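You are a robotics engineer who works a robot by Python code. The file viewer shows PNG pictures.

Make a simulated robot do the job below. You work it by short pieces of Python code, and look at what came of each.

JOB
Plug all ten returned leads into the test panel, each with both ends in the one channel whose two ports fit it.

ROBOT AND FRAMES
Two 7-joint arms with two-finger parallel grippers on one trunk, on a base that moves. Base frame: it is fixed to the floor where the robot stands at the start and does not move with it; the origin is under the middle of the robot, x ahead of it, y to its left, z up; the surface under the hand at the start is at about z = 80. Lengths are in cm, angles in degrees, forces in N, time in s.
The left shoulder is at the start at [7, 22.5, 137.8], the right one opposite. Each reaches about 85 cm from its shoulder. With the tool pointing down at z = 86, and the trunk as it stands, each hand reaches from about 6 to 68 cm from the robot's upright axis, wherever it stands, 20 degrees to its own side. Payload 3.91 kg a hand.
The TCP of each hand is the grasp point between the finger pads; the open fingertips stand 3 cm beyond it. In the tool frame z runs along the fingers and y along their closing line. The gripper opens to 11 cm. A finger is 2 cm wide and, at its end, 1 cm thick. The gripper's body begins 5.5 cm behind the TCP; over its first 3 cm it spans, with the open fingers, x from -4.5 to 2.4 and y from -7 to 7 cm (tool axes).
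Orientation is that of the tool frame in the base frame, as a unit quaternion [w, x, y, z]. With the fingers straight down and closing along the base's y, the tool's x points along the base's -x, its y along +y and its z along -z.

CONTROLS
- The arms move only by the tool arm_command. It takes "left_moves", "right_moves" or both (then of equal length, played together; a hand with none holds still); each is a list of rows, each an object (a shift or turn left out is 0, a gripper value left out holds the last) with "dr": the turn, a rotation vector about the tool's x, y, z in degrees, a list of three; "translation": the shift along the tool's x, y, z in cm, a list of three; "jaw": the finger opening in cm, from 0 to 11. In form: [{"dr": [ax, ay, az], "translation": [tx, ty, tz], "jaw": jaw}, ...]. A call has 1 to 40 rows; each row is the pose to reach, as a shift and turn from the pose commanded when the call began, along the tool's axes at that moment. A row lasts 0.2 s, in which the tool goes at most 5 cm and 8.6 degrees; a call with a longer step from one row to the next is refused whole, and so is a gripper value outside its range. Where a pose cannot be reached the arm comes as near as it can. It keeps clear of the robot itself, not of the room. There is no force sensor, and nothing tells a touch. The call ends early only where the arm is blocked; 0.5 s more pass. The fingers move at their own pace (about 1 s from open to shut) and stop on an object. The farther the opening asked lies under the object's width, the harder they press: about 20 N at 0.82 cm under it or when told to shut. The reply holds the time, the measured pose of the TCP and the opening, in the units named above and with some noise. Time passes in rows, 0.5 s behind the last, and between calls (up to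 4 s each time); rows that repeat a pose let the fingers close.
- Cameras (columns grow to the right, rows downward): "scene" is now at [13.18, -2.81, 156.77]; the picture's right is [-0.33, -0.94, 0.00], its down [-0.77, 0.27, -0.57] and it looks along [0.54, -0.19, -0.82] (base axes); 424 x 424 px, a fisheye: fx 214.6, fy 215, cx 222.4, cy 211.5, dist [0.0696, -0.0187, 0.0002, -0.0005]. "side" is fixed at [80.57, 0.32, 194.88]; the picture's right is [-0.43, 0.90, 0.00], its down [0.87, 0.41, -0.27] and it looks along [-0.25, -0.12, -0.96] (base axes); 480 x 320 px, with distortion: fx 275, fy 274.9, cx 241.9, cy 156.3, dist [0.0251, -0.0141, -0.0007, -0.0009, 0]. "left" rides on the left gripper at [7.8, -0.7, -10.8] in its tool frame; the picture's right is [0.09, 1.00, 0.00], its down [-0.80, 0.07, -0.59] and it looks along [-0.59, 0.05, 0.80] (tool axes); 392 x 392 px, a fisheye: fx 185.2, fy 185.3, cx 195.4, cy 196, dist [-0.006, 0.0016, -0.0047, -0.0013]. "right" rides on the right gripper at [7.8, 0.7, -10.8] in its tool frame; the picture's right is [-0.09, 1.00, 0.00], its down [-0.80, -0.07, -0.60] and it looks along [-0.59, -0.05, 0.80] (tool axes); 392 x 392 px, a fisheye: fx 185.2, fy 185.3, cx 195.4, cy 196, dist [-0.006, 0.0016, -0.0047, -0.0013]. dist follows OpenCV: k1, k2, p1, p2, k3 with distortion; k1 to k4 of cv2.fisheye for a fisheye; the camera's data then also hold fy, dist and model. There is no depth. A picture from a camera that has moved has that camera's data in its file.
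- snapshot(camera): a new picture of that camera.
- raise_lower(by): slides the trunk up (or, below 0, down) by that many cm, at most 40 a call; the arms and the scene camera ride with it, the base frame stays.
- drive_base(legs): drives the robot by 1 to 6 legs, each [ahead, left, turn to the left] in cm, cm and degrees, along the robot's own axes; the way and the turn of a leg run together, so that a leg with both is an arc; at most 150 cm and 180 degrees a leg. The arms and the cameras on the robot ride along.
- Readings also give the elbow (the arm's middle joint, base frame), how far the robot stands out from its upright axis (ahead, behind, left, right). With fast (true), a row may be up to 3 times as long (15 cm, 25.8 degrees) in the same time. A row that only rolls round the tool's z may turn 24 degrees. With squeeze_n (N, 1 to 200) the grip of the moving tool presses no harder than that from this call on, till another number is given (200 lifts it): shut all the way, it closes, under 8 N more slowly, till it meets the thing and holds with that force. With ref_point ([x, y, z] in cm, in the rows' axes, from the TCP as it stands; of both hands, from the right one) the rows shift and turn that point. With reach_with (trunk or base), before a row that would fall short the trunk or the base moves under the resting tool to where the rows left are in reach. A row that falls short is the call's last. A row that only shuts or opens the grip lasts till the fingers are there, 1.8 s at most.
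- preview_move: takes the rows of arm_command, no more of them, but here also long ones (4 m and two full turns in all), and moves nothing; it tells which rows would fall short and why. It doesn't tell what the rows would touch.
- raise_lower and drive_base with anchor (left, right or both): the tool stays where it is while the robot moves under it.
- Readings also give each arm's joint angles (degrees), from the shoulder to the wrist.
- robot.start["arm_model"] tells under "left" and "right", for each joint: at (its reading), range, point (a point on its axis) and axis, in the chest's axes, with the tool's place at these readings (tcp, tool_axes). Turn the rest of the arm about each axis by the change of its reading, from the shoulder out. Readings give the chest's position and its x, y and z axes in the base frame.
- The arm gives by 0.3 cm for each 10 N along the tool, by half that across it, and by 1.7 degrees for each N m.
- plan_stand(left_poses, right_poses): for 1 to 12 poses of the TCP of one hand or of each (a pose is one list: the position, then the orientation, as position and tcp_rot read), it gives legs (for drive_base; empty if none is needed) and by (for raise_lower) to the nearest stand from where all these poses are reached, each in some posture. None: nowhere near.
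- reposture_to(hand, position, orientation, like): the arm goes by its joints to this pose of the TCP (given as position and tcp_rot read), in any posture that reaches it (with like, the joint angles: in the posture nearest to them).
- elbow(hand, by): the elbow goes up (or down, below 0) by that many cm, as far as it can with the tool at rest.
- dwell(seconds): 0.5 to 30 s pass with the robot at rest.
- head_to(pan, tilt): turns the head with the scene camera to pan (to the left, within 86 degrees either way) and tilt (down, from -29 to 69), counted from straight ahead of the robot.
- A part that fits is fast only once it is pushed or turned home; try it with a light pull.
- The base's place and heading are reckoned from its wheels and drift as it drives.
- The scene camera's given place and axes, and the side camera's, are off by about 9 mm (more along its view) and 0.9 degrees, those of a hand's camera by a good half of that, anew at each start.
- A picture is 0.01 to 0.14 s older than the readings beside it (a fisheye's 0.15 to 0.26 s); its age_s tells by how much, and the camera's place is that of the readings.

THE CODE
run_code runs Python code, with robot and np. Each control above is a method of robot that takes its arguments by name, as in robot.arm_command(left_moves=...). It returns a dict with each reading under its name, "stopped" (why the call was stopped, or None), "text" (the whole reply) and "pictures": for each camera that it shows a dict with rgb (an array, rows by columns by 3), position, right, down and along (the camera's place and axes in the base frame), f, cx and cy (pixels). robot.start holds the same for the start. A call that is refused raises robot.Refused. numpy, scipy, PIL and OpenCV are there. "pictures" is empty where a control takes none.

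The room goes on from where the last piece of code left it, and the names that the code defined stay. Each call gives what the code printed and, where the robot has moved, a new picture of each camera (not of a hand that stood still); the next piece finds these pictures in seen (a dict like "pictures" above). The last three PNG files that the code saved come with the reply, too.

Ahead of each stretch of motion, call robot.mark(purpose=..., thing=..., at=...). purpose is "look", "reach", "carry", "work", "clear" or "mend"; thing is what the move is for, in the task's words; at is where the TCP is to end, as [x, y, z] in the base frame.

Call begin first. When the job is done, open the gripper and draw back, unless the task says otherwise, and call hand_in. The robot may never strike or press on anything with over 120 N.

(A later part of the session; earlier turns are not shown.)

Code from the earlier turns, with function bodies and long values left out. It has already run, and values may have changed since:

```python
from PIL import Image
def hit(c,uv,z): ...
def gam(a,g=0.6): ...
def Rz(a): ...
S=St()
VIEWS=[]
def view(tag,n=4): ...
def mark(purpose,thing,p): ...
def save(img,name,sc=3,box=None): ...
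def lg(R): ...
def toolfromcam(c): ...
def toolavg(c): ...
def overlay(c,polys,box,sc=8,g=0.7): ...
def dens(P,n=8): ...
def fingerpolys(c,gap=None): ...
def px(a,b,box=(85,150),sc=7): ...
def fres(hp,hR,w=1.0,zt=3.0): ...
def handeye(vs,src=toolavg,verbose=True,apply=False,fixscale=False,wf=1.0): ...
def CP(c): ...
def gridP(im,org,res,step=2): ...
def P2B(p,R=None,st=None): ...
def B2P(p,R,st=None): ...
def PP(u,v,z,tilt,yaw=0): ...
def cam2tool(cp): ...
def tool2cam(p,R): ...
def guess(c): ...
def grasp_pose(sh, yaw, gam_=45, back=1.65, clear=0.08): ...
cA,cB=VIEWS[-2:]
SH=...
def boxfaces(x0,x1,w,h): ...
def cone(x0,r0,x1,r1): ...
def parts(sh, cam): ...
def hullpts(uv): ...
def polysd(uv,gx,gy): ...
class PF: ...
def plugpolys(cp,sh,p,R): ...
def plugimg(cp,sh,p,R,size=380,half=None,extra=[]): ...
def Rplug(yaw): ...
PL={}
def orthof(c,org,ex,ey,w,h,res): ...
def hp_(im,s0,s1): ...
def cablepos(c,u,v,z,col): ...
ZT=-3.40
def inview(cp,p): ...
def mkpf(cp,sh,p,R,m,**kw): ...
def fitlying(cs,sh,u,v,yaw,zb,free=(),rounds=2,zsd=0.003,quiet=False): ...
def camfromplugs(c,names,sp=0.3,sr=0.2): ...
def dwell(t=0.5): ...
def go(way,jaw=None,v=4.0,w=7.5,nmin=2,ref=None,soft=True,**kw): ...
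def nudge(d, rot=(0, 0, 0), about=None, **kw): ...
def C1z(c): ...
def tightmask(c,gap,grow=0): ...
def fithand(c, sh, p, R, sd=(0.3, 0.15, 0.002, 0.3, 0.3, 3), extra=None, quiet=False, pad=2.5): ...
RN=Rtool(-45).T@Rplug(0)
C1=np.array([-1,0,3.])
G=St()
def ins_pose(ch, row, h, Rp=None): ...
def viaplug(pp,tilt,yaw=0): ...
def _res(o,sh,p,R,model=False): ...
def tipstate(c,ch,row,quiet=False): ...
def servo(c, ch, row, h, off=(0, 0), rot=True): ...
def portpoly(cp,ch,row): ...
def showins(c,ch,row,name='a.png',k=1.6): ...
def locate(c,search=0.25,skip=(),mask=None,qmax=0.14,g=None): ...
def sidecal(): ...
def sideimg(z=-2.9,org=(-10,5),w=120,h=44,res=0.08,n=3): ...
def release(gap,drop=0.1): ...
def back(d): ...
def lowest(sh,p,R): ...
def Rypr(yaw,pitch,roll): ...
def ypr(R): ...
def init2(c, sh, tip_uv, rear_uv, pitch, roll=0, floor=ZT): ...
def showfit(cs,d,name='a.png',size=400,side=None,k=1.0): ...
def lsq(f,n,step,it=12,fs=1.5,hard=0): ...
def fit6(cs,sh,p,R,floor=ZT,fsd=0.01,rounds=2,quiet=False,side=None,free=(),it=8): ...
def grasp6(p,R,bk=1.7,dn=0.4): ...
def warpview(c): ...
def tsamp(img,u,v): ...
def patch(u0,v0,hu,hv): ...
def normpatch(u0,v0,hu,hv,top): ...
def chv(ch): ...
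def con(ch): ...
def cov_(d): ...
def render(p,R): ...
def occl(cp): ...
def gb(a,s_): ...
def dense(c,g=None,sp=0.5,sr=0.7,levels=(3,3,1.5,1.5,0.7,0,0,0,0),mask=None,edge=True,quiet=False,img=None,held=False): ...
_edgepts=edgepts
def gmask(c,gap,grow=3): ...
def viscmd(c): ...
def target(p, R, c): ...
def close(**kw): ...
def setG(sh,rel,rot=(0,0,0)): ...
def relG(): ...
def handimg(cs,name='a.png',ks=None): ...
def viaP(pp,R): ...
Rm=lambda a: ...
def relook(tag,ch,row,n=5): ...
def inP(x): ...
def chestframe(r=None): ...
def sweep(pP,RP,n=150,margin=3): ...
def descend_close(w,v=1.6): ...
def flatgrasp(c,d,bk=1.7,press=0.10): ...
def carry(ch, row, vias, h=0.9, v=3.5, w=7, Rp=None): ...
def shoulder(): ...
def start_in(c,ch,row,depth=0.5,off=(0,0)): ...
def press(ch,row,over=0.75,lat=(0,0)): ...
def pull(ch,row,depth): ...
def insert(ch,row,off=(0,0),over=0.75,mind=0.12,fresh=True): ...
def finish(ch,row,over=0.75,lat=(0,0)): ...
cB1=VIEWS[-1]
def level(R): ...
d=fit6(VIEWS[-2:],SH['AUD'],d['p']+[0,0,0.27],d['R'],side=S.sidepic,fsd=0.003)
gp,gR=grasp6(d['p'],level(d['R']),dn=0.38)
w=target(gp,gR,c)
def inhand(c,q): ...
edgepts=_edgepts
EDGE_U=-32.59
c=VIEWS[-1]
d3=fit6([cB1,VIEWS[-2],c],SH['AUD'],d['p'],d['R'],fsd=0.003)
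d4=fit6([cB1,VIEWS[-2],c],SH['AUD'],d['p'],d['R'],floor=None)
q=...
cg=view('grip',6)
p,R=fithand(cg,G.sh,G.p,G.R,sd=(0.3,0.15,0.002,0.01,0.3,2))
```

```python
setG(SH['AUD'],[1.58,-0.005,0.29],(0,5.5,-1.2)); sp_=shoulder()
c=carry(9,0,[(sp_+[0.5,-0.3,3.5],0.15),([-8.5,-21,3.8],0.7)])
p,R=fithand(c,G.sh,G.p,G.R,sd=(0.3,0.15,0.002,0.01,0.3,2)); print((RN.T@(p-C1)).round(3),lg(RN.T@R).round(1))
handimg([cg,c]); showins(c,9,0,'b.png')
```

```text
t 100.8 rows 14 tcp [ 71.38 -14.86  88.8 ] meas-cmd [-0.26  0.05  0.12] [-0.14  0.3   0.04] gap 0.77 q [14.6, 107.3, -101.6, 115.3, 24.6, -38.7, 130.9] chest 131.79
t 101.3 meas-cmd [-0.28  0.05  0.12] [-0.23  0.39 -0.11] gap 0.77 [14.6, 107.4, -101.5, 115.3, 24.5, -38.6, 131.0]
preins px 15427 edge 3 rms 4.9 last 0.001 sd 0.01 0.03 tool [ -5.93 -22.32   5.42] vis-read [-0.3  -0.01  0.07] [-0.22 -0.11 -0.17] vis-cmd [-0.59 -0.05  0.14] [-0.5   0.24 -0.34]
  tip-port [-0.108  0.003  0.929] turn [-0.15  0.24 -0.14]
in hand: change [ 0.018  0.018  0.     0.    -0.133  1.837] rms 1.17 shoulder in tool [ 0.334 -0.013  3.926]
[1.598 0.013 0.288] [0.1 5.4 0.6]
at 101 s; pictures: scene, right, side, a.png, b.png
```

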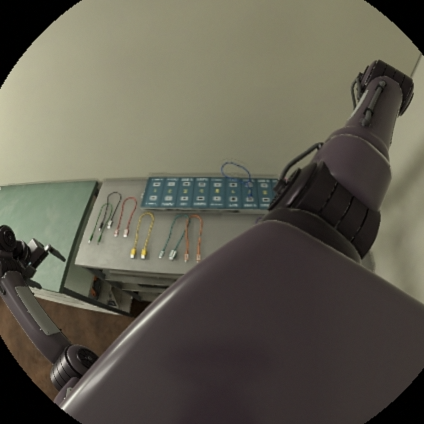

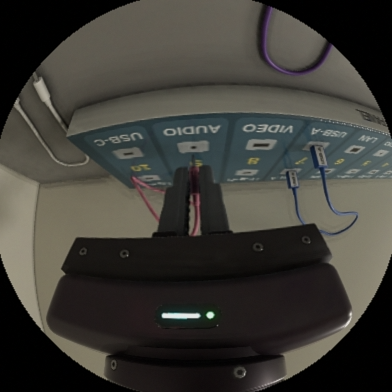

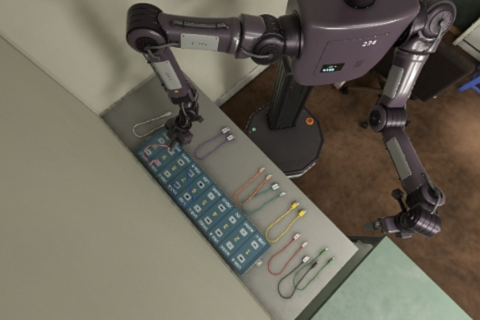

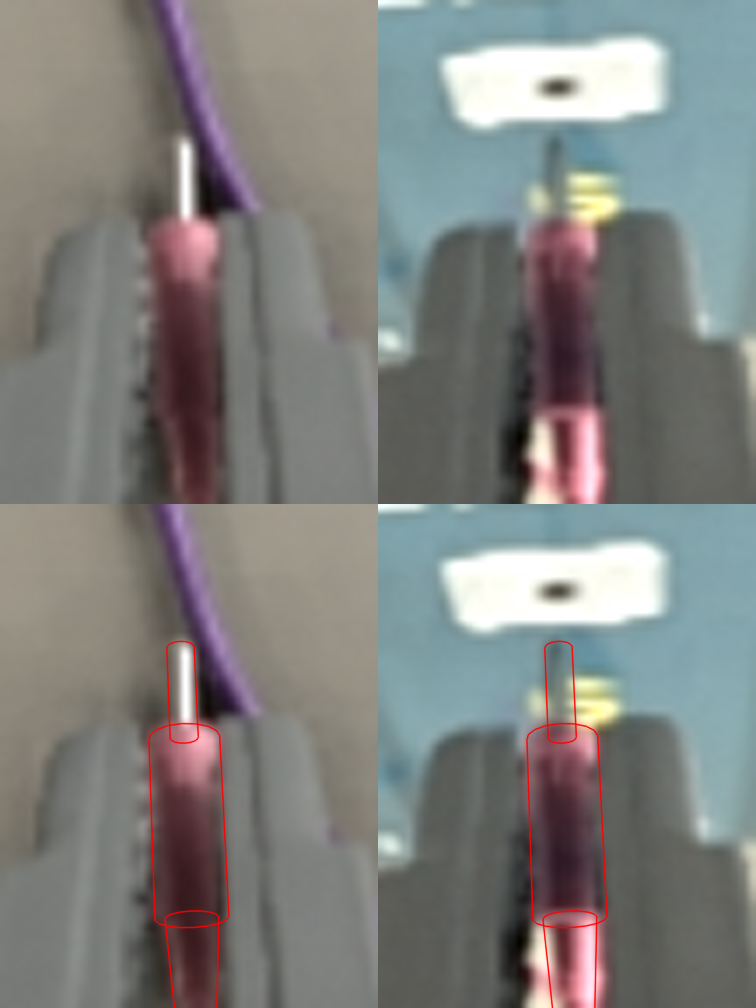

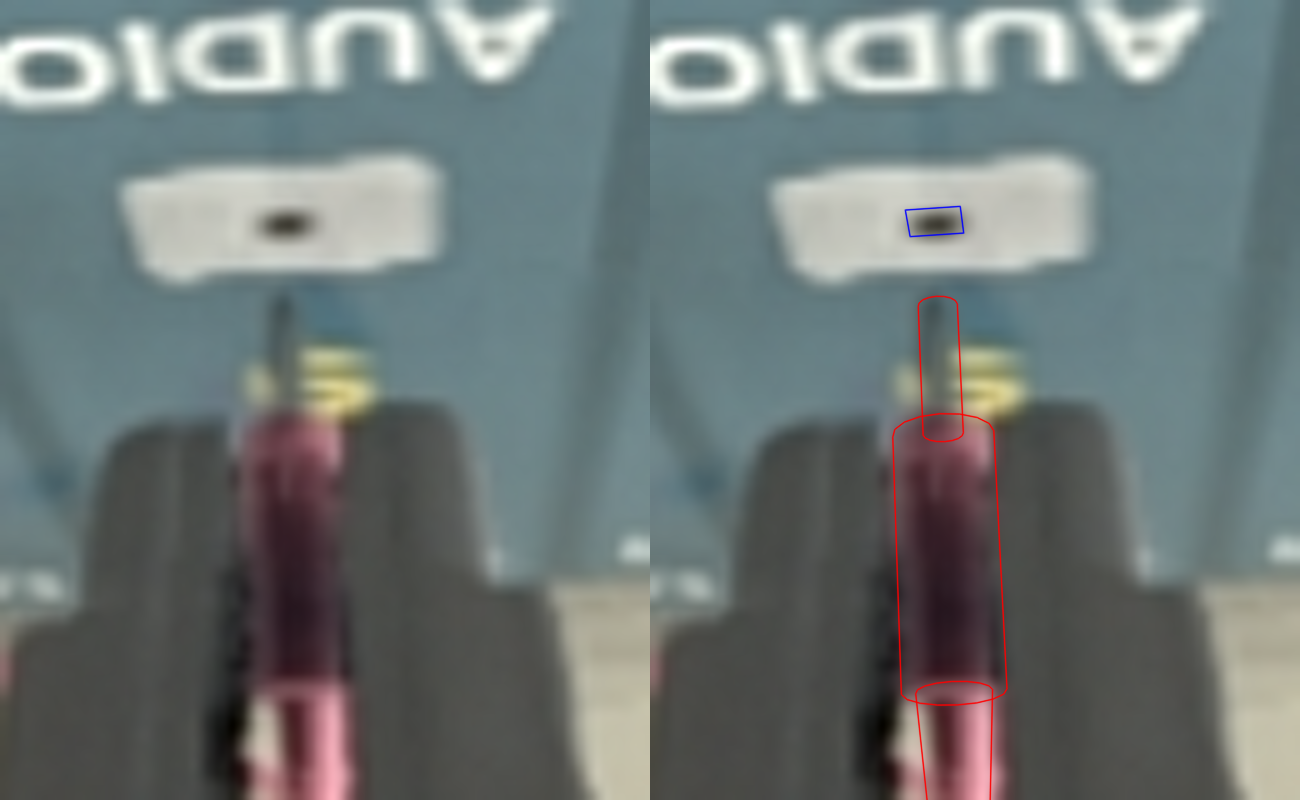

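```python
setG(SH['AUD'],[1.585,0.005,0.29],(0,5.5,-0.3)); insert(9,0,fresh=False)
```

```text
t 102.7 rows 6 tcp [ 71.41 -14.88  87.5 ] meas-cmd [-0.32  0.07  0.25] [-0.27  0.2  -0.36] gap 0.77 q [14.2, 104.4, -102.5, 112.6, 27.0, -38.6, 131.1] chest 131.86
in px 13714 edge 1 rms 4.8 last 0.001 sd 0.01 0.03 tool [ -5.84 -22.34   4.19] vis-read [-0.3  -0.11  0.11] [-0.3  -0.13 -0.07] vis-cmd [-0.59 -0.04  0.34] [-0.57  0.01 -0.47]
  tip-port [ 0.014  0.023 -0.289] turn [-0.07 -0.23 -0.13]
t 104.2 rows 6 tcp [ 71.44 -14.94  86.48] meas-cmd [-0.37  0.01  0.71] [-0.02 -0.93 -0.17] gap 0.77 q [13.9, 102.2, -102.8, 110.4, 27.9, -38.4, 131.3] chest 131.93
home px 11759 edge 3 rms 4.8 last 0.002 sd 0.011 0.03 tool [ -5.83 -22.37   3.18] vis-read [-0.28 -0.06  0.06] [-0.16 -0.03 -0.  ] vis-cmd [-0.65 -0.06  0.82] [-0.15 -0.93 -0.21]
  tip-port [ 0.049  0.04  -1.288] turn [ 0.35 -0.47  0.12]
t 104.8 rows 3 tcp [ 71.47 -14.94  86.51] meas-cmd [-0.26  0.01 -0.12] [-0.08  0.35 -0.3 ] gap 0.77 q [14.0, 102.8, -102.7, 111.2, 27.6, -38.5, 131.3] chest 131.81
pull px 11942 edge 2 rms 4.8 last 0.002 sd 0.01 0.03 tool [ -5.81 -22.36   3.2 ] vis-read [-0.25 -0.09  0.02] [-0.19 -0.23 -0.12] vis-cmd [-0.56 -0.05 -0.03] [-0.27  0.07 -0.43]
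  tip-port [ 0.04   0.037 -1.284] turn [ 0.23 -0.18 -0.09]
HOME, depth 1.288 -> 1.284
at 105 s; pictures: scene, right, side, a.png
```

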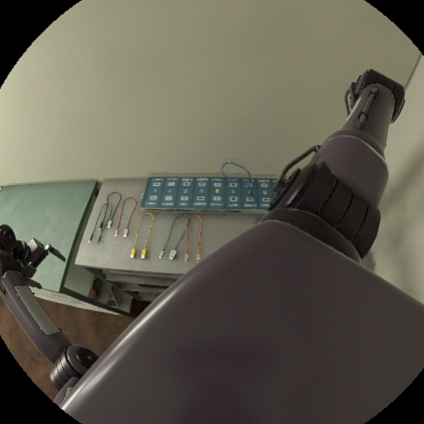

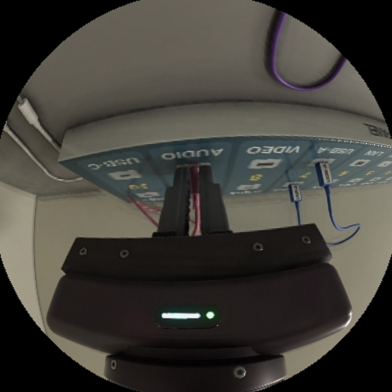

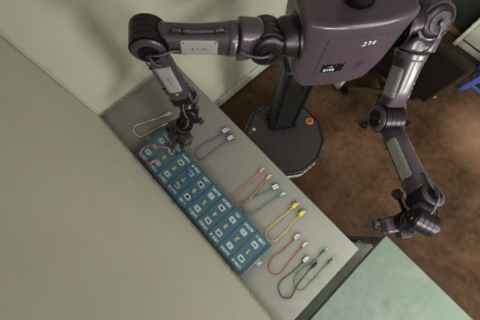

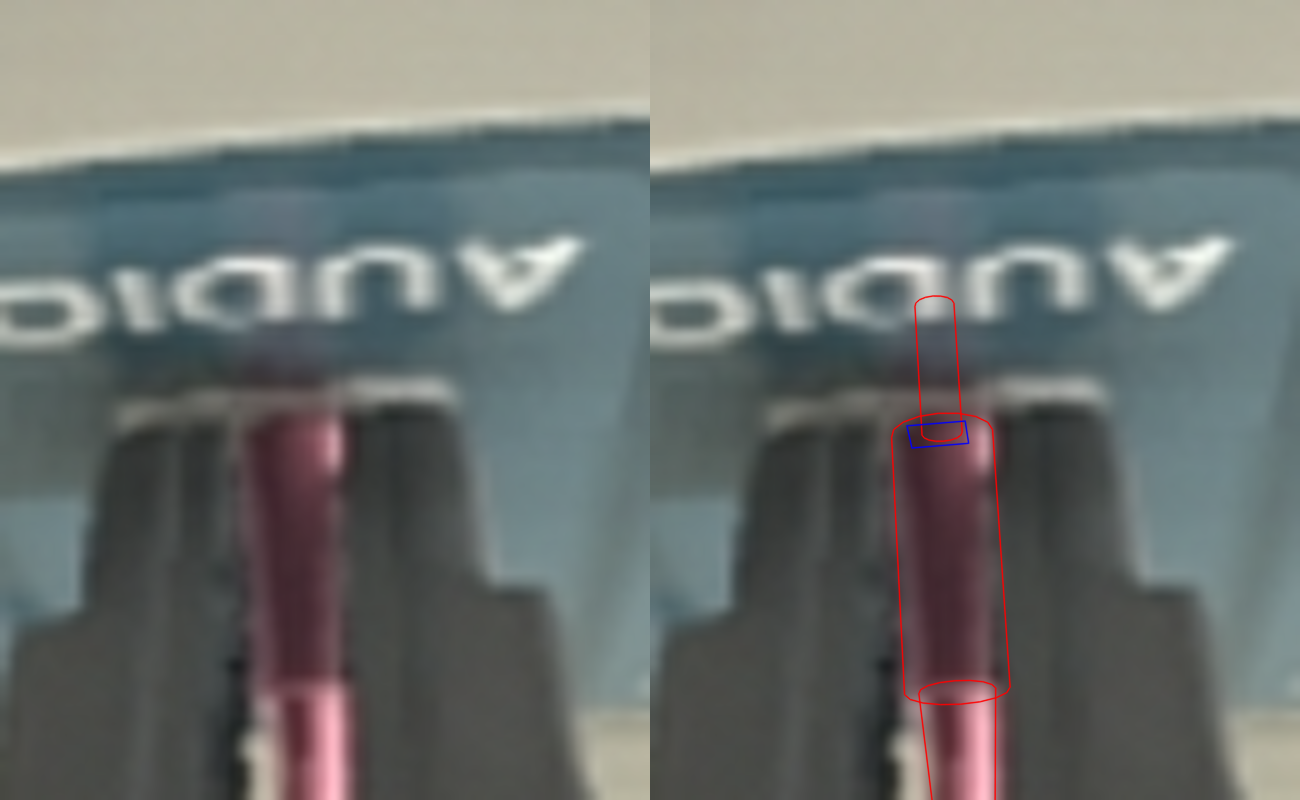

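```python
def toflat(d,jaw,vias,bk=1.7,h=3.5):
    gp,gR=grasp_pose((d['u'],d['v']),d['yaw'],back=bk,clear=0.0); mark('reach',S.thing,P2B(gp))
    go(vias+[P2B(gp+[0.3,0,h]-S.DP,gR)],jaw=jaw); c=view('prepick',6); dense(c,guess(c),sr=0.25)
    d2=fitlying([c],d['sh'],d['u'],d['v'],d['yaw'],ZT); showfit([c],d2); return c,d2
S.DP=np.array([-0.38,0.05,0.08])
release(2.4); S.thing='the purple VIDEO lead'
d=dict(PL['purpL']); d['sh']=SH['VID']
c,d2=toflat(d,3.4,[back(4),PP(-19,-16,7,-2,-4)])
```

```text
t 105.6 rows 2 tcp [ 71.53 -14.83  86.6 ] meas-cmd [-0.19  0.11  0.07] [ 0.08 -0.1  -0.14] gap 2.37 q [13.9, 102.5, -102.8, 111.0, 28.2, -38.9, 131.0] chest 131.85
t 109.0 rows 16 tcp [52.64 -3.46 86.41] meas-cmd [-0.37  0.05  0.16] [-0.14  0.1  -0.27] gap 3.37 q [16.4, 90.8, -72.3, 100.1, -52.0, 34.1, 155.1] chest 131.76
prepick px 1749 edge 16 rms 5.1 last 0.0 sd 0.049 0.1 tool [-24.42 -11.09   3.04] vis-read [-0.06 -0.11  0.09] [-0.04 -0.43  0.16] vis-cmd [-0.36 -0.07  0.19] [-0.24 -0.36 -0.02]
u -27.810 v -10.575 yaw -8.3 bottom -3.401 axis -2.876 top -2.351 {} rms 0.56 sd [0.003 0.003 0.098 0.003] 1
at 109 s; pictures: scene, right, side, a.png
```

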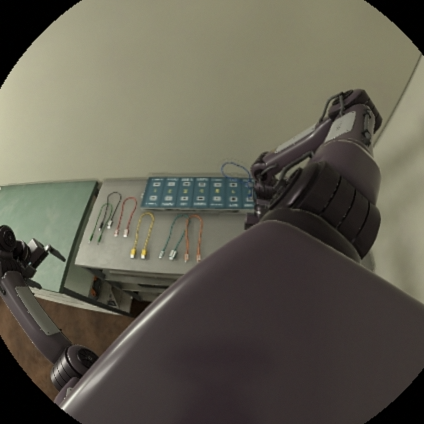

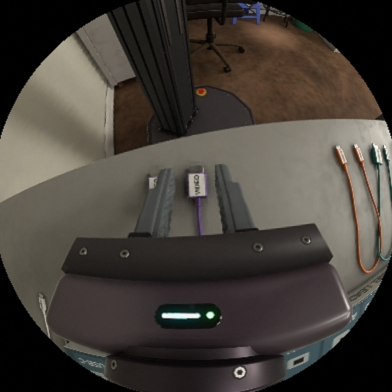

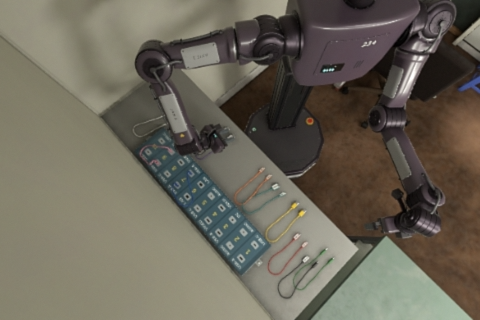

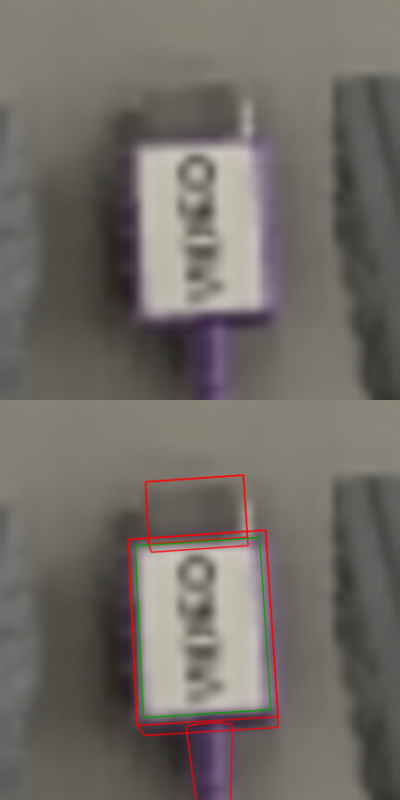

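```python
def flatgrasp(c,d,bk=1.7,press=0.11):
    gp,gR=grasp_pose((d['u'],d['v']),d['yaw'],back=bk,clear=0.0)
    t=cam2tool(c['cp']); cm=B2P(*c['cmd'],c['stand']); D=0.5*(t[0]-cm[0])+0.5*S.DP; D[2]=np.clip(D[2],0.02,0.14)+press
    w=P2B(gp-D,Rz(0.15)@gR); mark('reach',S.thing,w[0]); descend_close(w)
    cg=view('grip',6); dense(cg,guess(cg),sr=0.2); print('C1z',C1z(cg).round(3))
    setG(d['sh'],[bk,0,d['sh']['H']/2-0.012],(0,0.3,0)); G.p,G.R=fithand(cg,G.sh,G.p,G.R,sd=(0.3,0.03,0.002,0.3,0.3,0.3)); print(relG()); handimg([cg]); return cg
q=fitlying([c,cB],SH['VID'],d2['u'],d2['v'],d2['yaw'],ZT,('L','W','Lt','ll','lw'))
SH['VID'].update(Lt=0.8,W=2.02); d2['sh']=SH['VID']
cg=flatgrasp(c,d2)
```

```text
u -27.804 v -10.583 yaw -8.5 bottom -3.405 axis -2.880 top -2.355 {'L': 2.6, 'W': 1.931, 'Lt': 0.937, 'll': 2.34, 'lw': 1.625} rms 0.48 sd [0.005 0.003 0.092 0.003] 2
t 110.9 rows 6 tcp [52.52 -3.47 82.82] meas-cmd [-0.19  0.03  0.24] [ 0.12  0.48 -0.11] gap 1.9 q [15.1, 84.6, -73.1, 93.1, -51.4, 33.7, 152.8] chest 131.76
grip px 616 edge 14 rms 3.1 last 0.003 sd 0.175 0.2 tool [-24.56 -10.89  -0.34] vis-read [0.   0.07 0.27] [ 0.06 -0.    0.09] vis-cmd [-0.2   0.13  0.48] [0.12 0.48 0.06]
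C1z 0.244
in hand: change [-0.009  0.005 -0.002  0.432  0.035  0.16 ] rms 0.57 shoulder in tool [ 0.558 -0.005  3.834]
(array([1.691, 0.005, 0.512]), array([0.4, 0.3, 0.2]))
at 111 s; pictures: scene, right, side, a.png
```

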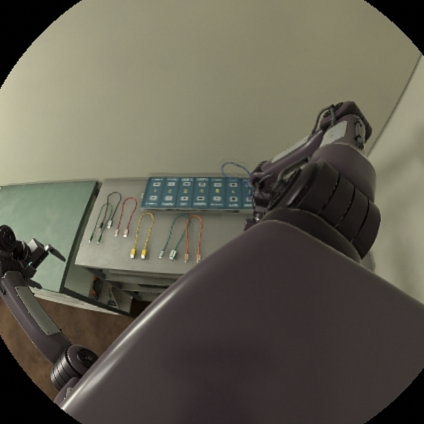

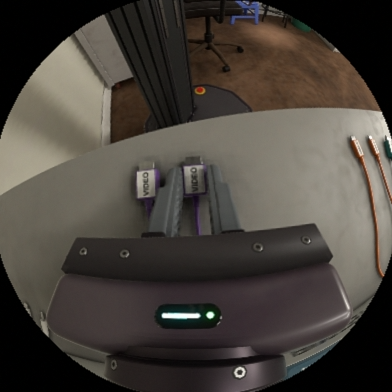

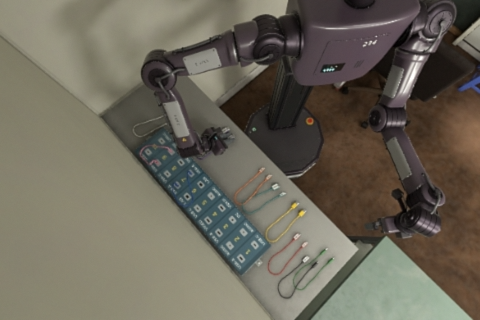

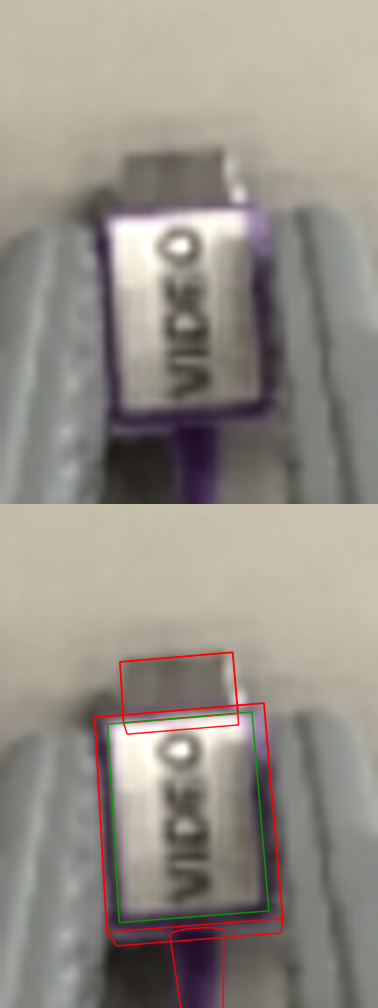

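```python
S.DI=np.array([-0.57,-0.05,0.11]); S.DR=np.array([-0.38,0.1,-0.3]); sp_=shoulder()
c=carry(4,1,[(sp_+[1,1,3],0.1),([-17,2,3.5],0.55),([-4,8.8,3.3],0.92)])
handimg([cg,c]); Image.fromarray(sideimg()).save('b.png')
```

```text
t 116.4 rows 16 tcp [78.93 16.85 88.16] meas-cmd [-0.17 -0.1   0.05] [ 0.24  0.04 -0.05] gap 1.88 q [12.4, 66.2, -42.2, 97.7, -26.0, -64.4, 129.4] chest 131.67
t 116.9 meas-cmd [-0.17 -0.15  0.01] [ 0.24  0.04 -0.05] gap 1.88 [12.4, 66.2, -42.3, 97.7, -25.9, -64.3, 129.4]
preins px 45071 edge 2 rms 5.5 last 0.001 sd 0.004 0.02 tool [1.4  9.48 4.81] vis-read [-0.22 -0.08  0.03] [-0.27 -0.07 -0.11] vis-cmd [-0.47 -0.17  0.1 ] [-0.   -0.01 -0.21]
  tip-port [ 0.103 -0.07   0.898] turn [ 0.38 -0.11  0.09]
at 117 s; pictures: scene, right, side, a.png, b.png
```

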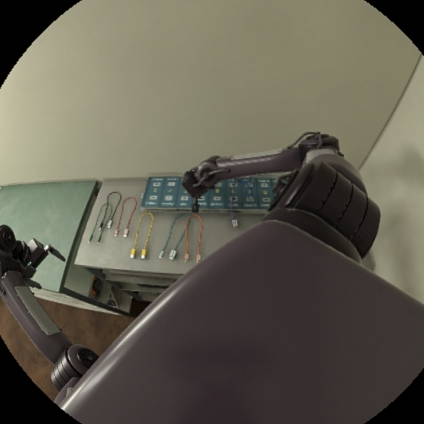

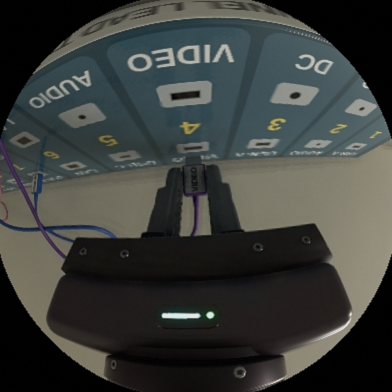

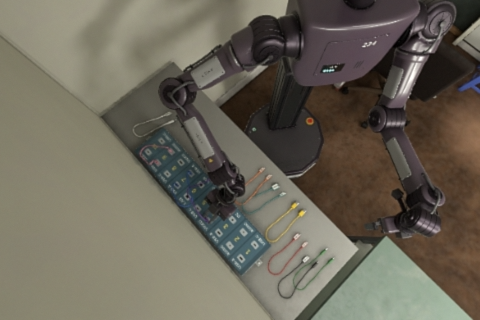

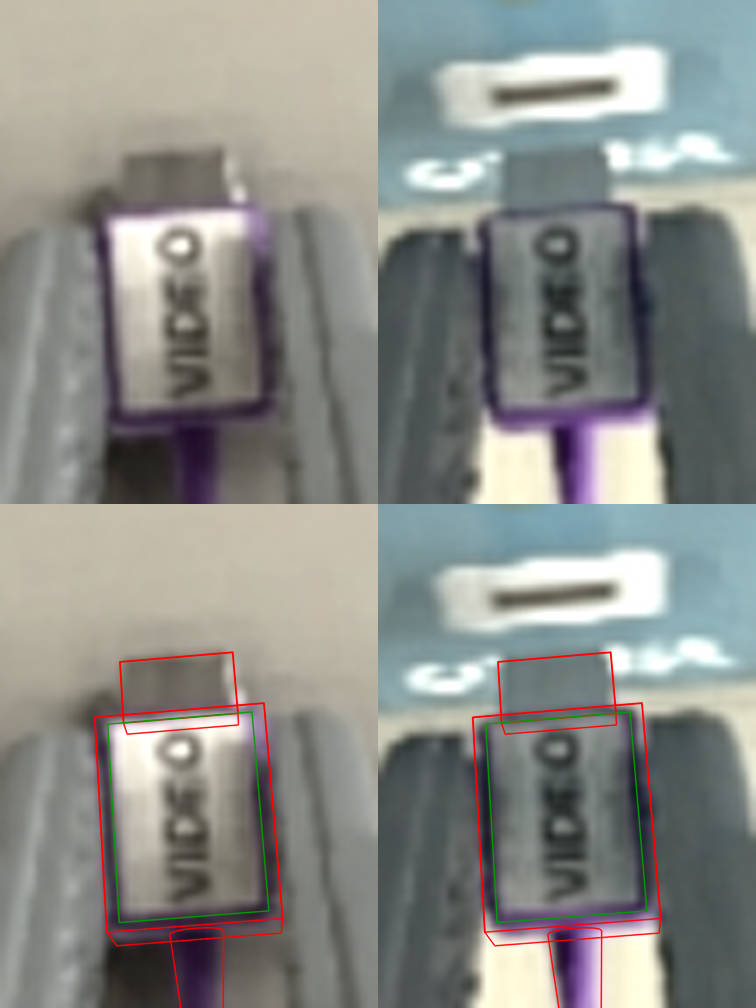

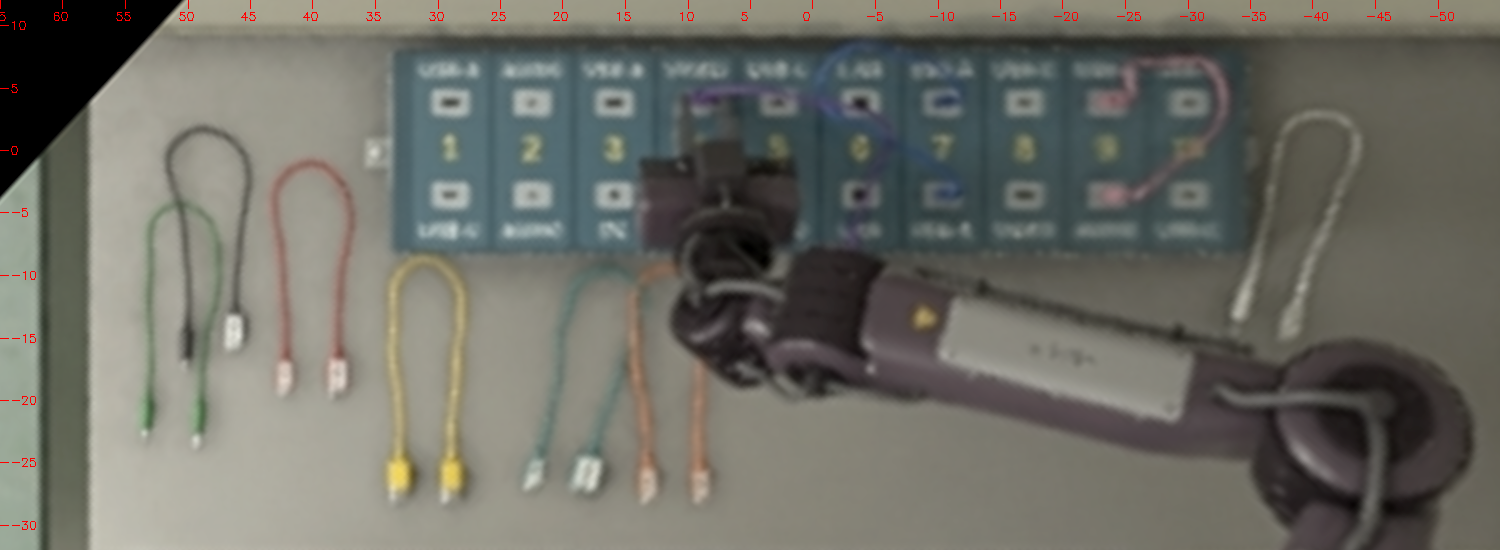

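```python
if insert(4,1,fresh=False):
    release(3.2)
    w1=back(4.5); w2=PP(-9,4,10,8,0); mark('reach',S.thing,w2[0])
    go([w1,w2]); c=view('B',6); dense(c,guess(c),sr=1.5)
    save(gam(c['rgb'],0.8),'b.png',3); Image.fromarray(sideimg()).save('c.png')
```

```text
t 118.1 rows 6 tcp [78.7  16.96 87.01] meas-cmd [-0.3  -0.11  0.29] [ 0.01 -0.3  -0.21] gap 1.88 q [13.6, 64.6, -44.9, 95.6, -22.7, -64.7, 126.9] chest 131.69
in px 42905 edge 1 rms 5.3 last 0.001 sd 0.004 0.02 tool [1.26 9.64 3.79] vis-read [-0.16 -0.1   0.16] [-0.1   0.   -0.04] vis-cmd [-0.52 -0.13  0.48] [-0.12 -0.37 -0.23]
  tip-port [-0.02   0.049 -0.111] turn [-0.11 -0.36 -0.01]
NOT IN YET
at 118 s; pictures: scene, right, side, a.png
```

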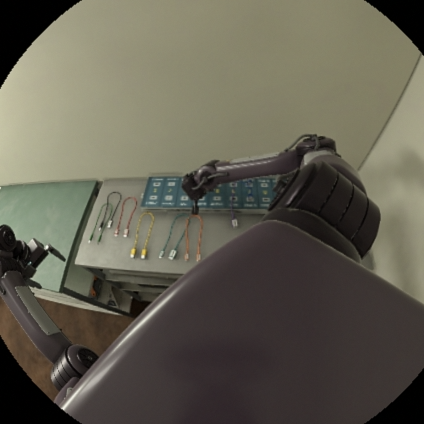

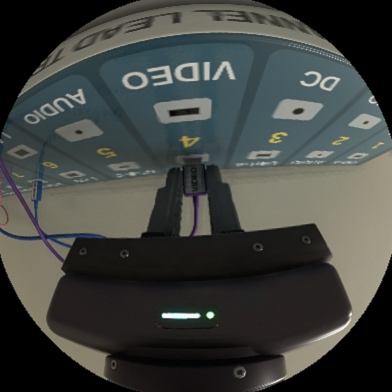

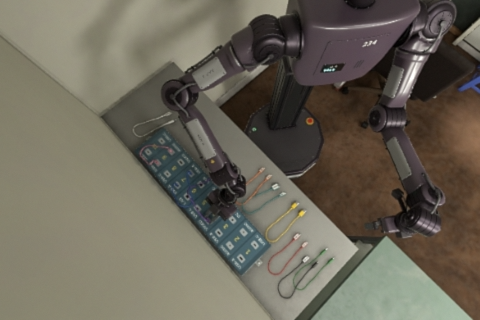

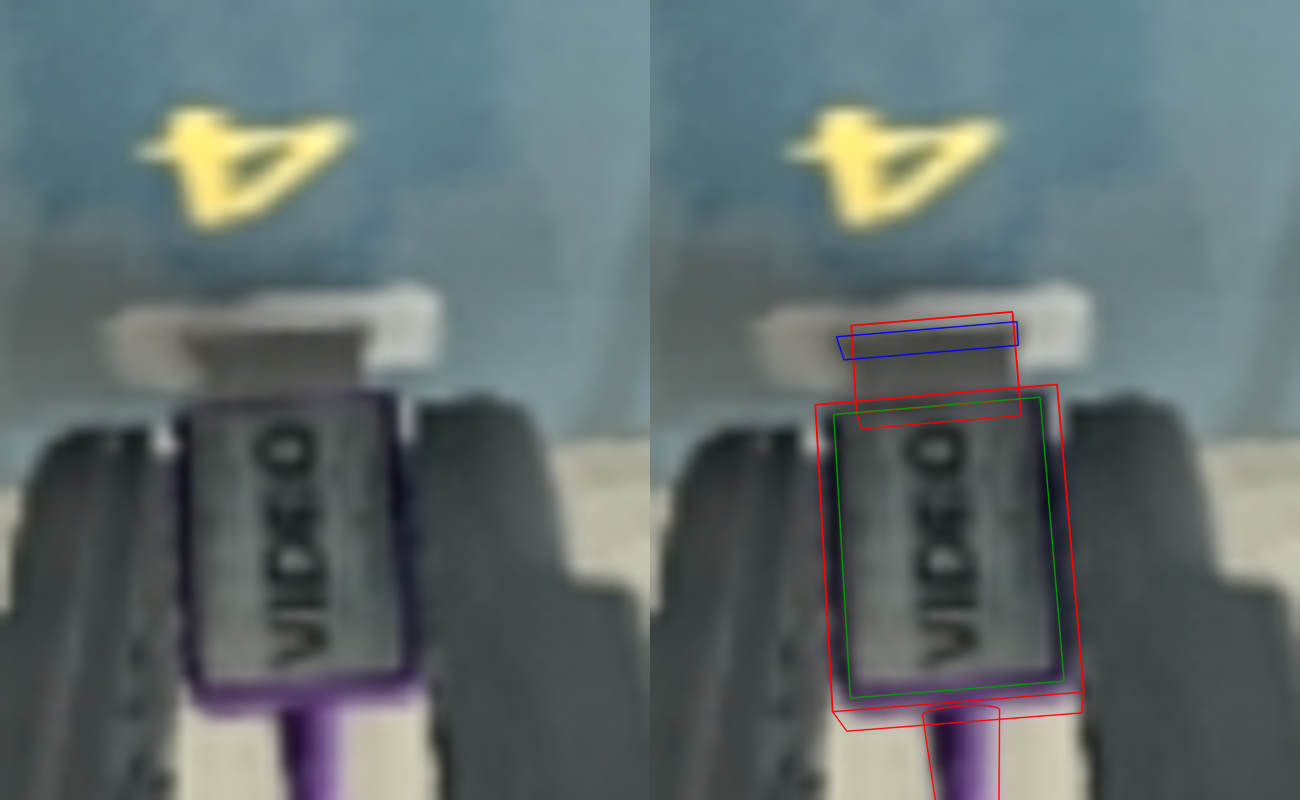

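```python
if finish(4,1):
    release(3.2)
    w1=back(4.5); w2=PP(-9,4,10,8,0); mark('reach',S.thing,w2[0])
    go([w1,w2]); c=view('B',6); dense(c,guess(c),sr=1.5)
    save(gam(c['rgb'],0.8),'b.png',3); Image.fromarray(sideimg()).save('c.png')
```

```text
t 119.2 rows 5 tcp [78.71 16.97 86.57] meas-cmd [-0.37 -0.11  0.88] [-0.11 -1.02 -0.25] gap 1.88 q [14.2, 63.7, -45.9, 94.0, -21.2, -64.4, 125.6] chest 131.81
home px 41579 edge 2 rms 5.1 last 0.001 sd 0.004 0.02 tool [1.28 9.64 3.14] vis-read [-0.25 -0.04 -0.01] [-0.15  0.25 -0.16] vis-cmd [-0.57 -0.13  0.85] [-0.32 -0.81 -0.49]
  tip-port [-0.017  0.025 -0.775] turn [-0.32 -0.1  -0.28]
t 119.9 rows 3 tcp [78.74 16.96 86.6 ] meas-cmd [-0.26 -0.11 -0.01] [-0.34  0.26  0.06] gap 1.88 q [13.4, 64.2, -44.8, 95.1, -22.6, -64.4, 126.3] chest 131.75
pull px 41966 edge 3 rms 5.3 last 0.0 sd 0.004 0.02 tool [1.3  9.64 3.15] vis-read [-0.25 -0.04 -0.03] [-0.13 -0.02 -0.48] vis-cmd [-0.48 -0.12 -0.06] [-0.47  0.17 -0.45]
  tip-port [-0.018  0.023 -0.772] turn [-0.47  0.18 -0.23]
HOME, depth 0.775 -> 0.772
t 120.9 rows 2 tcp [78.67 17.09 86.62] meas-cmd [-0.33  0.02  0.11] [-0.13  0.3   0.15] gap 3.22 q [13.4, 64.2, -44.7, 94.9, -22.7, -64.2, 126.3] chest 131.78
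t 123.2 rows 10 tcp [67.8  11.48 93.49] meas-cmd [-0.38  0.09  0.09] [0.01 0.06 0.22] gap 3.22 q [5.0, 76.9, -19.9, 111.2, -79.3, -25.4, 168.2] chest 131.78
B px 18212 edge 0 rms 5.4 last 0.001 sd 0.013 0.04 tool [-9.38  4.1  10.16] vis-read [-0.05  0.07  0.06] [-0.24 -0.4  -0.07] vis-cmd [-0.38  0.1   0.16] [-0.38 -0.35  0.05]
at 123 s; pictures: scene, right, side, a.png, b.png, c.png
```

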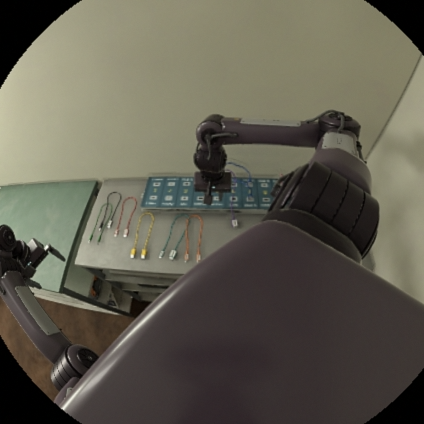

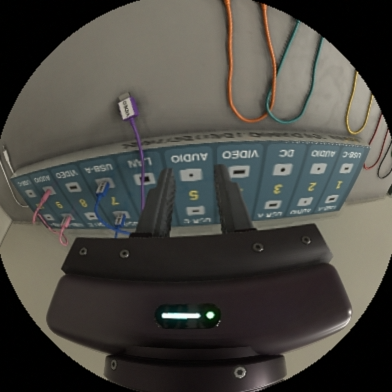

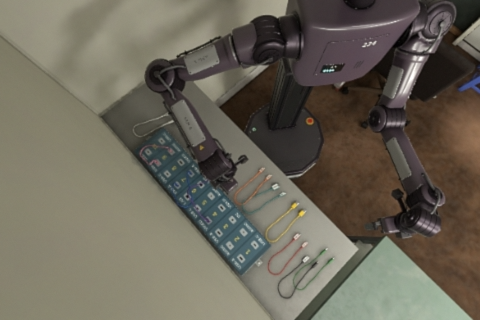

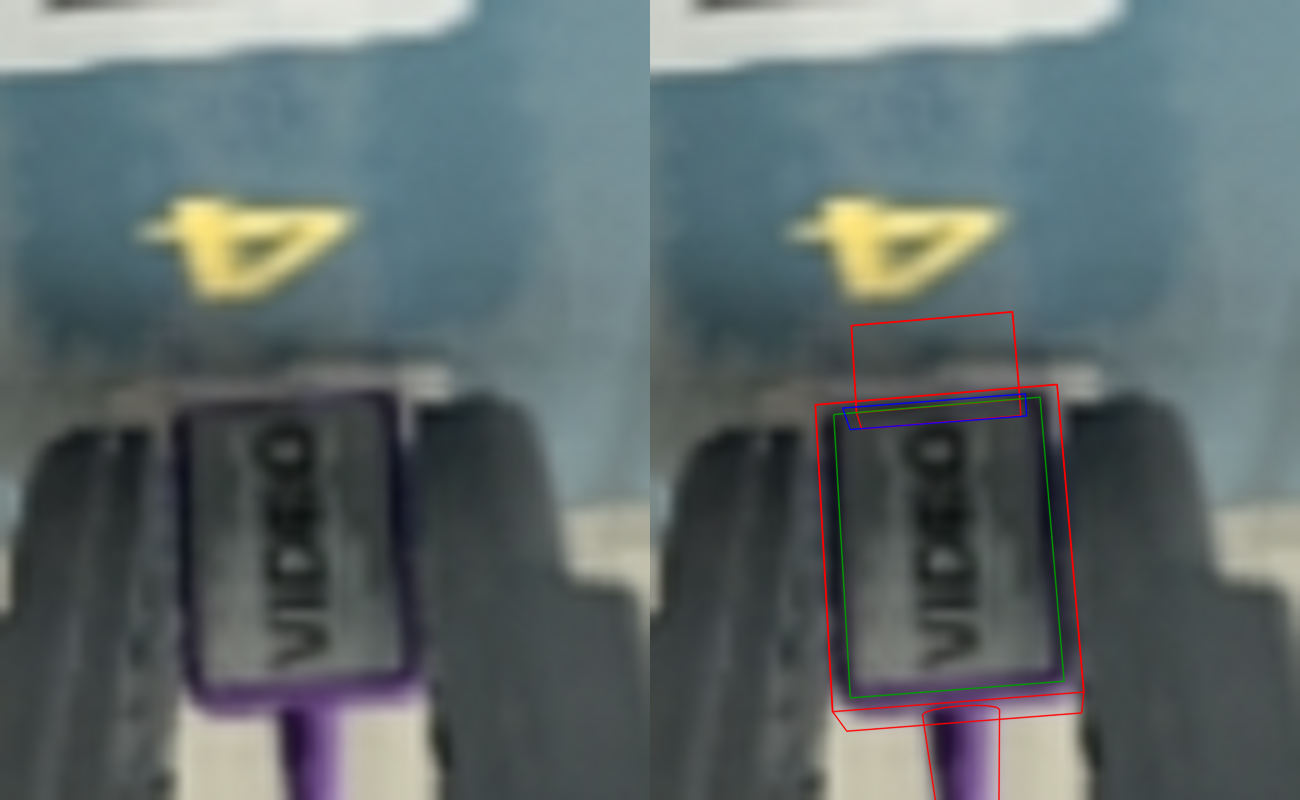

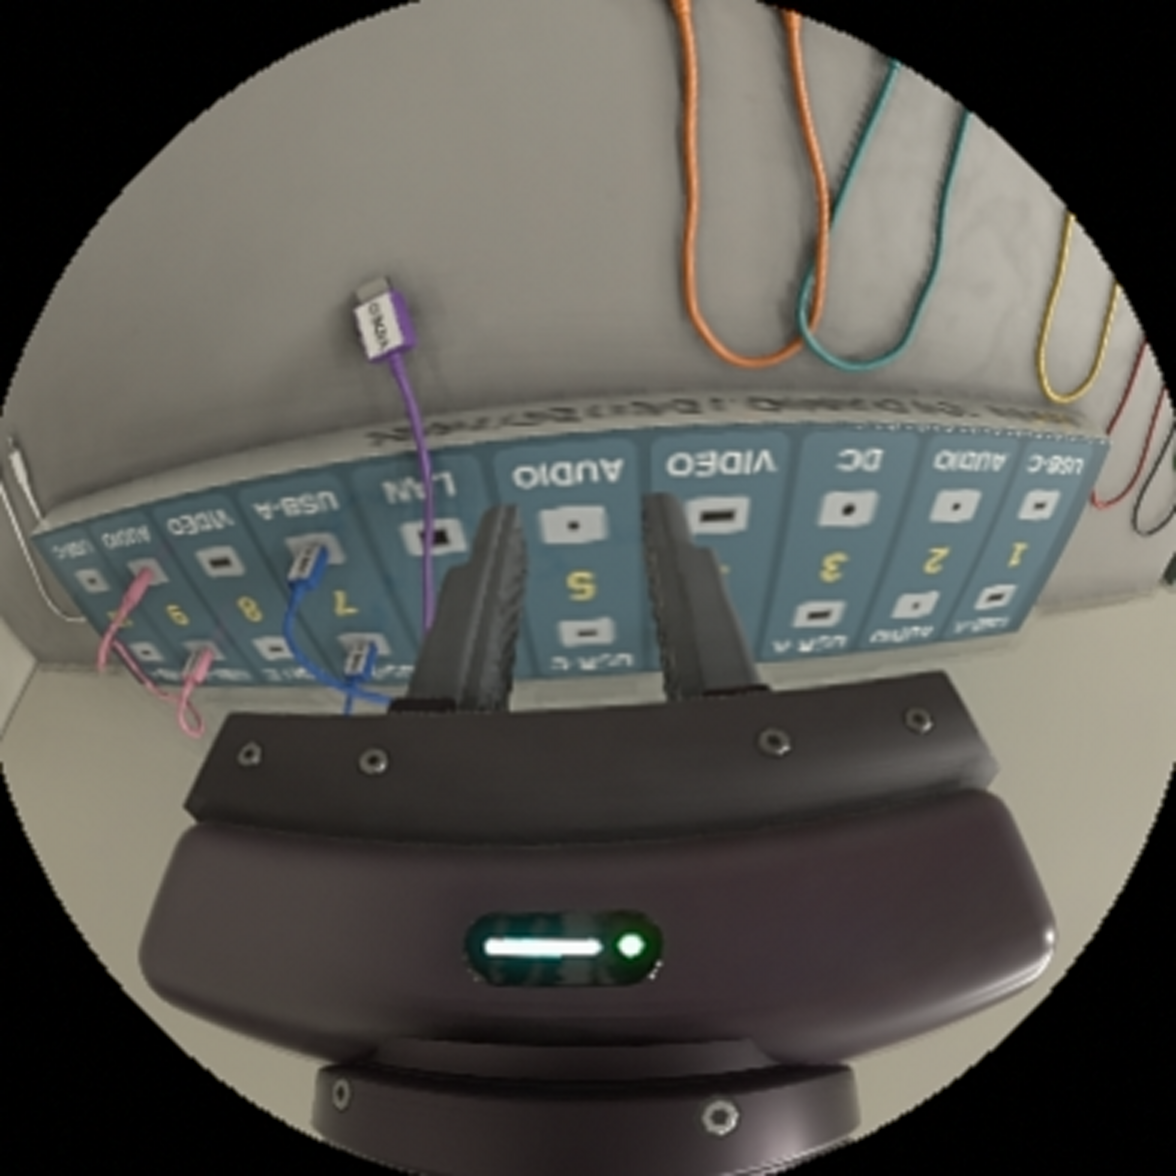

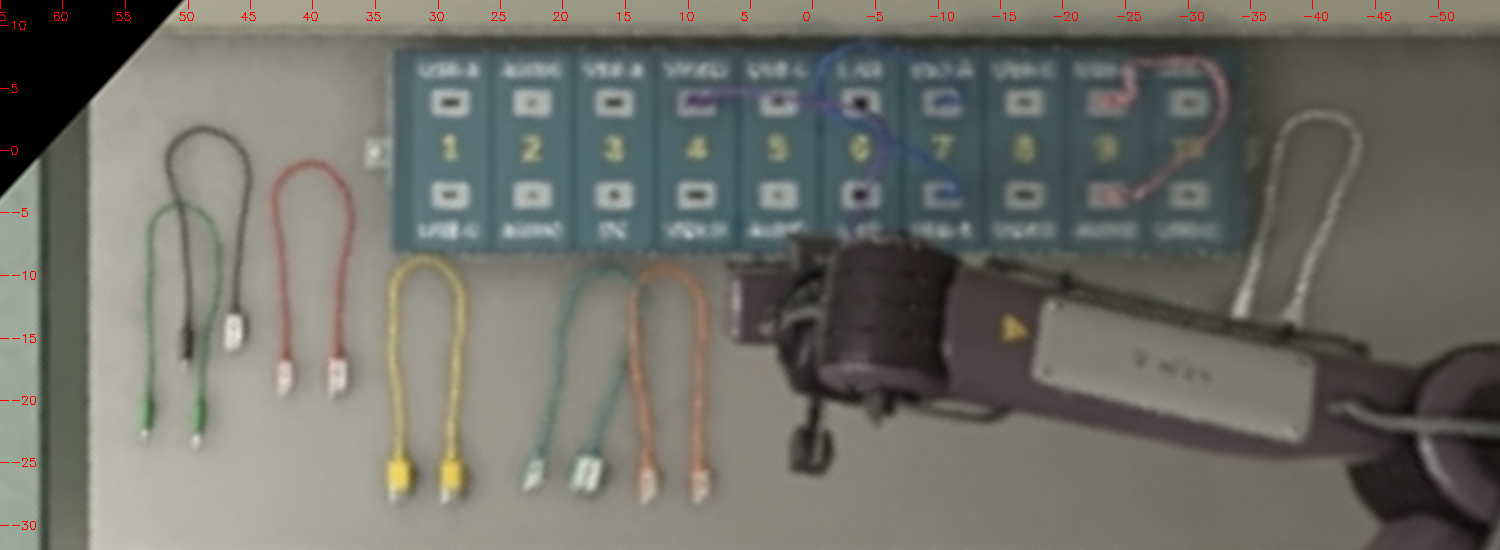

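```python
SH['VID'].update(ll=2.37,lw=1.66,W=2.0)
def firstfit(c,sh,tip,rear,pits=(15,32),rolls=(0,),side=None):
    res=[]
    for pit in pits:
        for ro in rolls:
            p,R,k=init2(c,sh,tip,rear,pit,ro); res.append(fit6([c],sh,p,R,side=side,fsd=0.004))
    return min(res,key=lambda d:d['rms'])
def gR_of(d): return level(d['R']) if d['sh']['k']=='cyl' else d['R']
def clearances(gp,gR,gap):
    pts=np.array([[-1,y,3] for y in(-gap/2-1,gap/2+1)]+[[1,y,3] for y in(-gap/2-1,gap/2+1)])@gR.T+gp
    body=np.array([[x,y,z] for x in(-4.5,2.4) for y in(-7,7) for z in(-5.5,-8.5)])@gR.T+gp
    over=body[:,0]>-9; wr=gp-19*gR[:,2]
    print('fingers over bench %.2f'%(pts[:,2].min()-ZT),'body lowest %.1f'%body[:,2].min(),'over panel %.1f'%(body[over,2].min() if over.any() else 99),'wrist',wr.round(0))
def toleaning(d,jaw,vias=[],dn=None,bk=1.7,h=3.5):
    dn=dn or d['sh']['H']/2+0.12; S.dn=dn; S.bk=bk; R=gR_of(d); gp,gR=grasp6(d['p'],R,bk,dn); clearances(gp,gR,jaw); mark('reach',S.thing,P2B(gp))
    go(vias+[P2B(gp+h*R[:,2]-S.DP,gR)],jaw=jaw); c=view('prepick',6); dense(c,guess(c),sr=1.0); return c
def refit(cs,d,**kw):
    a=fit6(cs,d['sh'],d['p'],d['R'],fsd=0.003,**kw); b=fit6(cs,d['sh'],a['p'],a['R'],floor=None,**kw); showfit(cs,a); return a,b
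cB1=VIEWS[-1]; d=firstfit(cB1,SH['VID'],(123,93.5),(129.5,117))
c=toleaning(d,3.4); d,db=refit([cB1,c],d)
```

```text
shoulder [-14.125  -3.831  -2.808] ypr [15.7 29.6  0.4] lowest -0.001 rms 0.430 sd [0.01 0.01 0.01 0.54 0.33 0.21] 1 {}
shoulder [-14.125  -3.831  -2.808] ypr [15.7 29.6  0.4] lowest -0.001 rms 0.431 sd [0.01 0.01 0.01 0.54 0.32 0.21] 1 {}
fingers over bench 0.85 body lowest 4.7 over panel 4.7 wrist [-8. -2. 19.]
t 124.7 rows 7 tcp [62.9   3.58 87.03] meas-cmd [-0.37  0.03  0.04] [0.04 0.02 0.03] gap 3.4 q [-7.0, 81.1, -23.1, 101.9, -71.8, -2.9, 141.7] chest 131.78
prepick px 4748 edge 11 rms 4.1 last 0.0 sd 0.021 0.03 tool [-14.18  -3.57   3.89] vis-read [0.02 0.29 0.33] [ 0.01 -0.64 -0.39] vis-cmd [-0.33  0.3   0.3 ] [-0.02 -0.65 -0.32]
shoulder [-14.147  -3.844  -2.828] ypr [14.7 27.6 -0.6] lowest -0.004 rms 0.452 sd [0.   0.01 0.   0.45 0.22 0.12] 2 {}
shoulder [-14.106  -3.841  -2.887] ypr [15.  29.4 -1. ] lowest -0.084 rms 0.452 sd [0.01 0.01 0.01 0.44 0.25 0.12] 2 {}
at 125 s; pictures: scene, right, side, a.png
```

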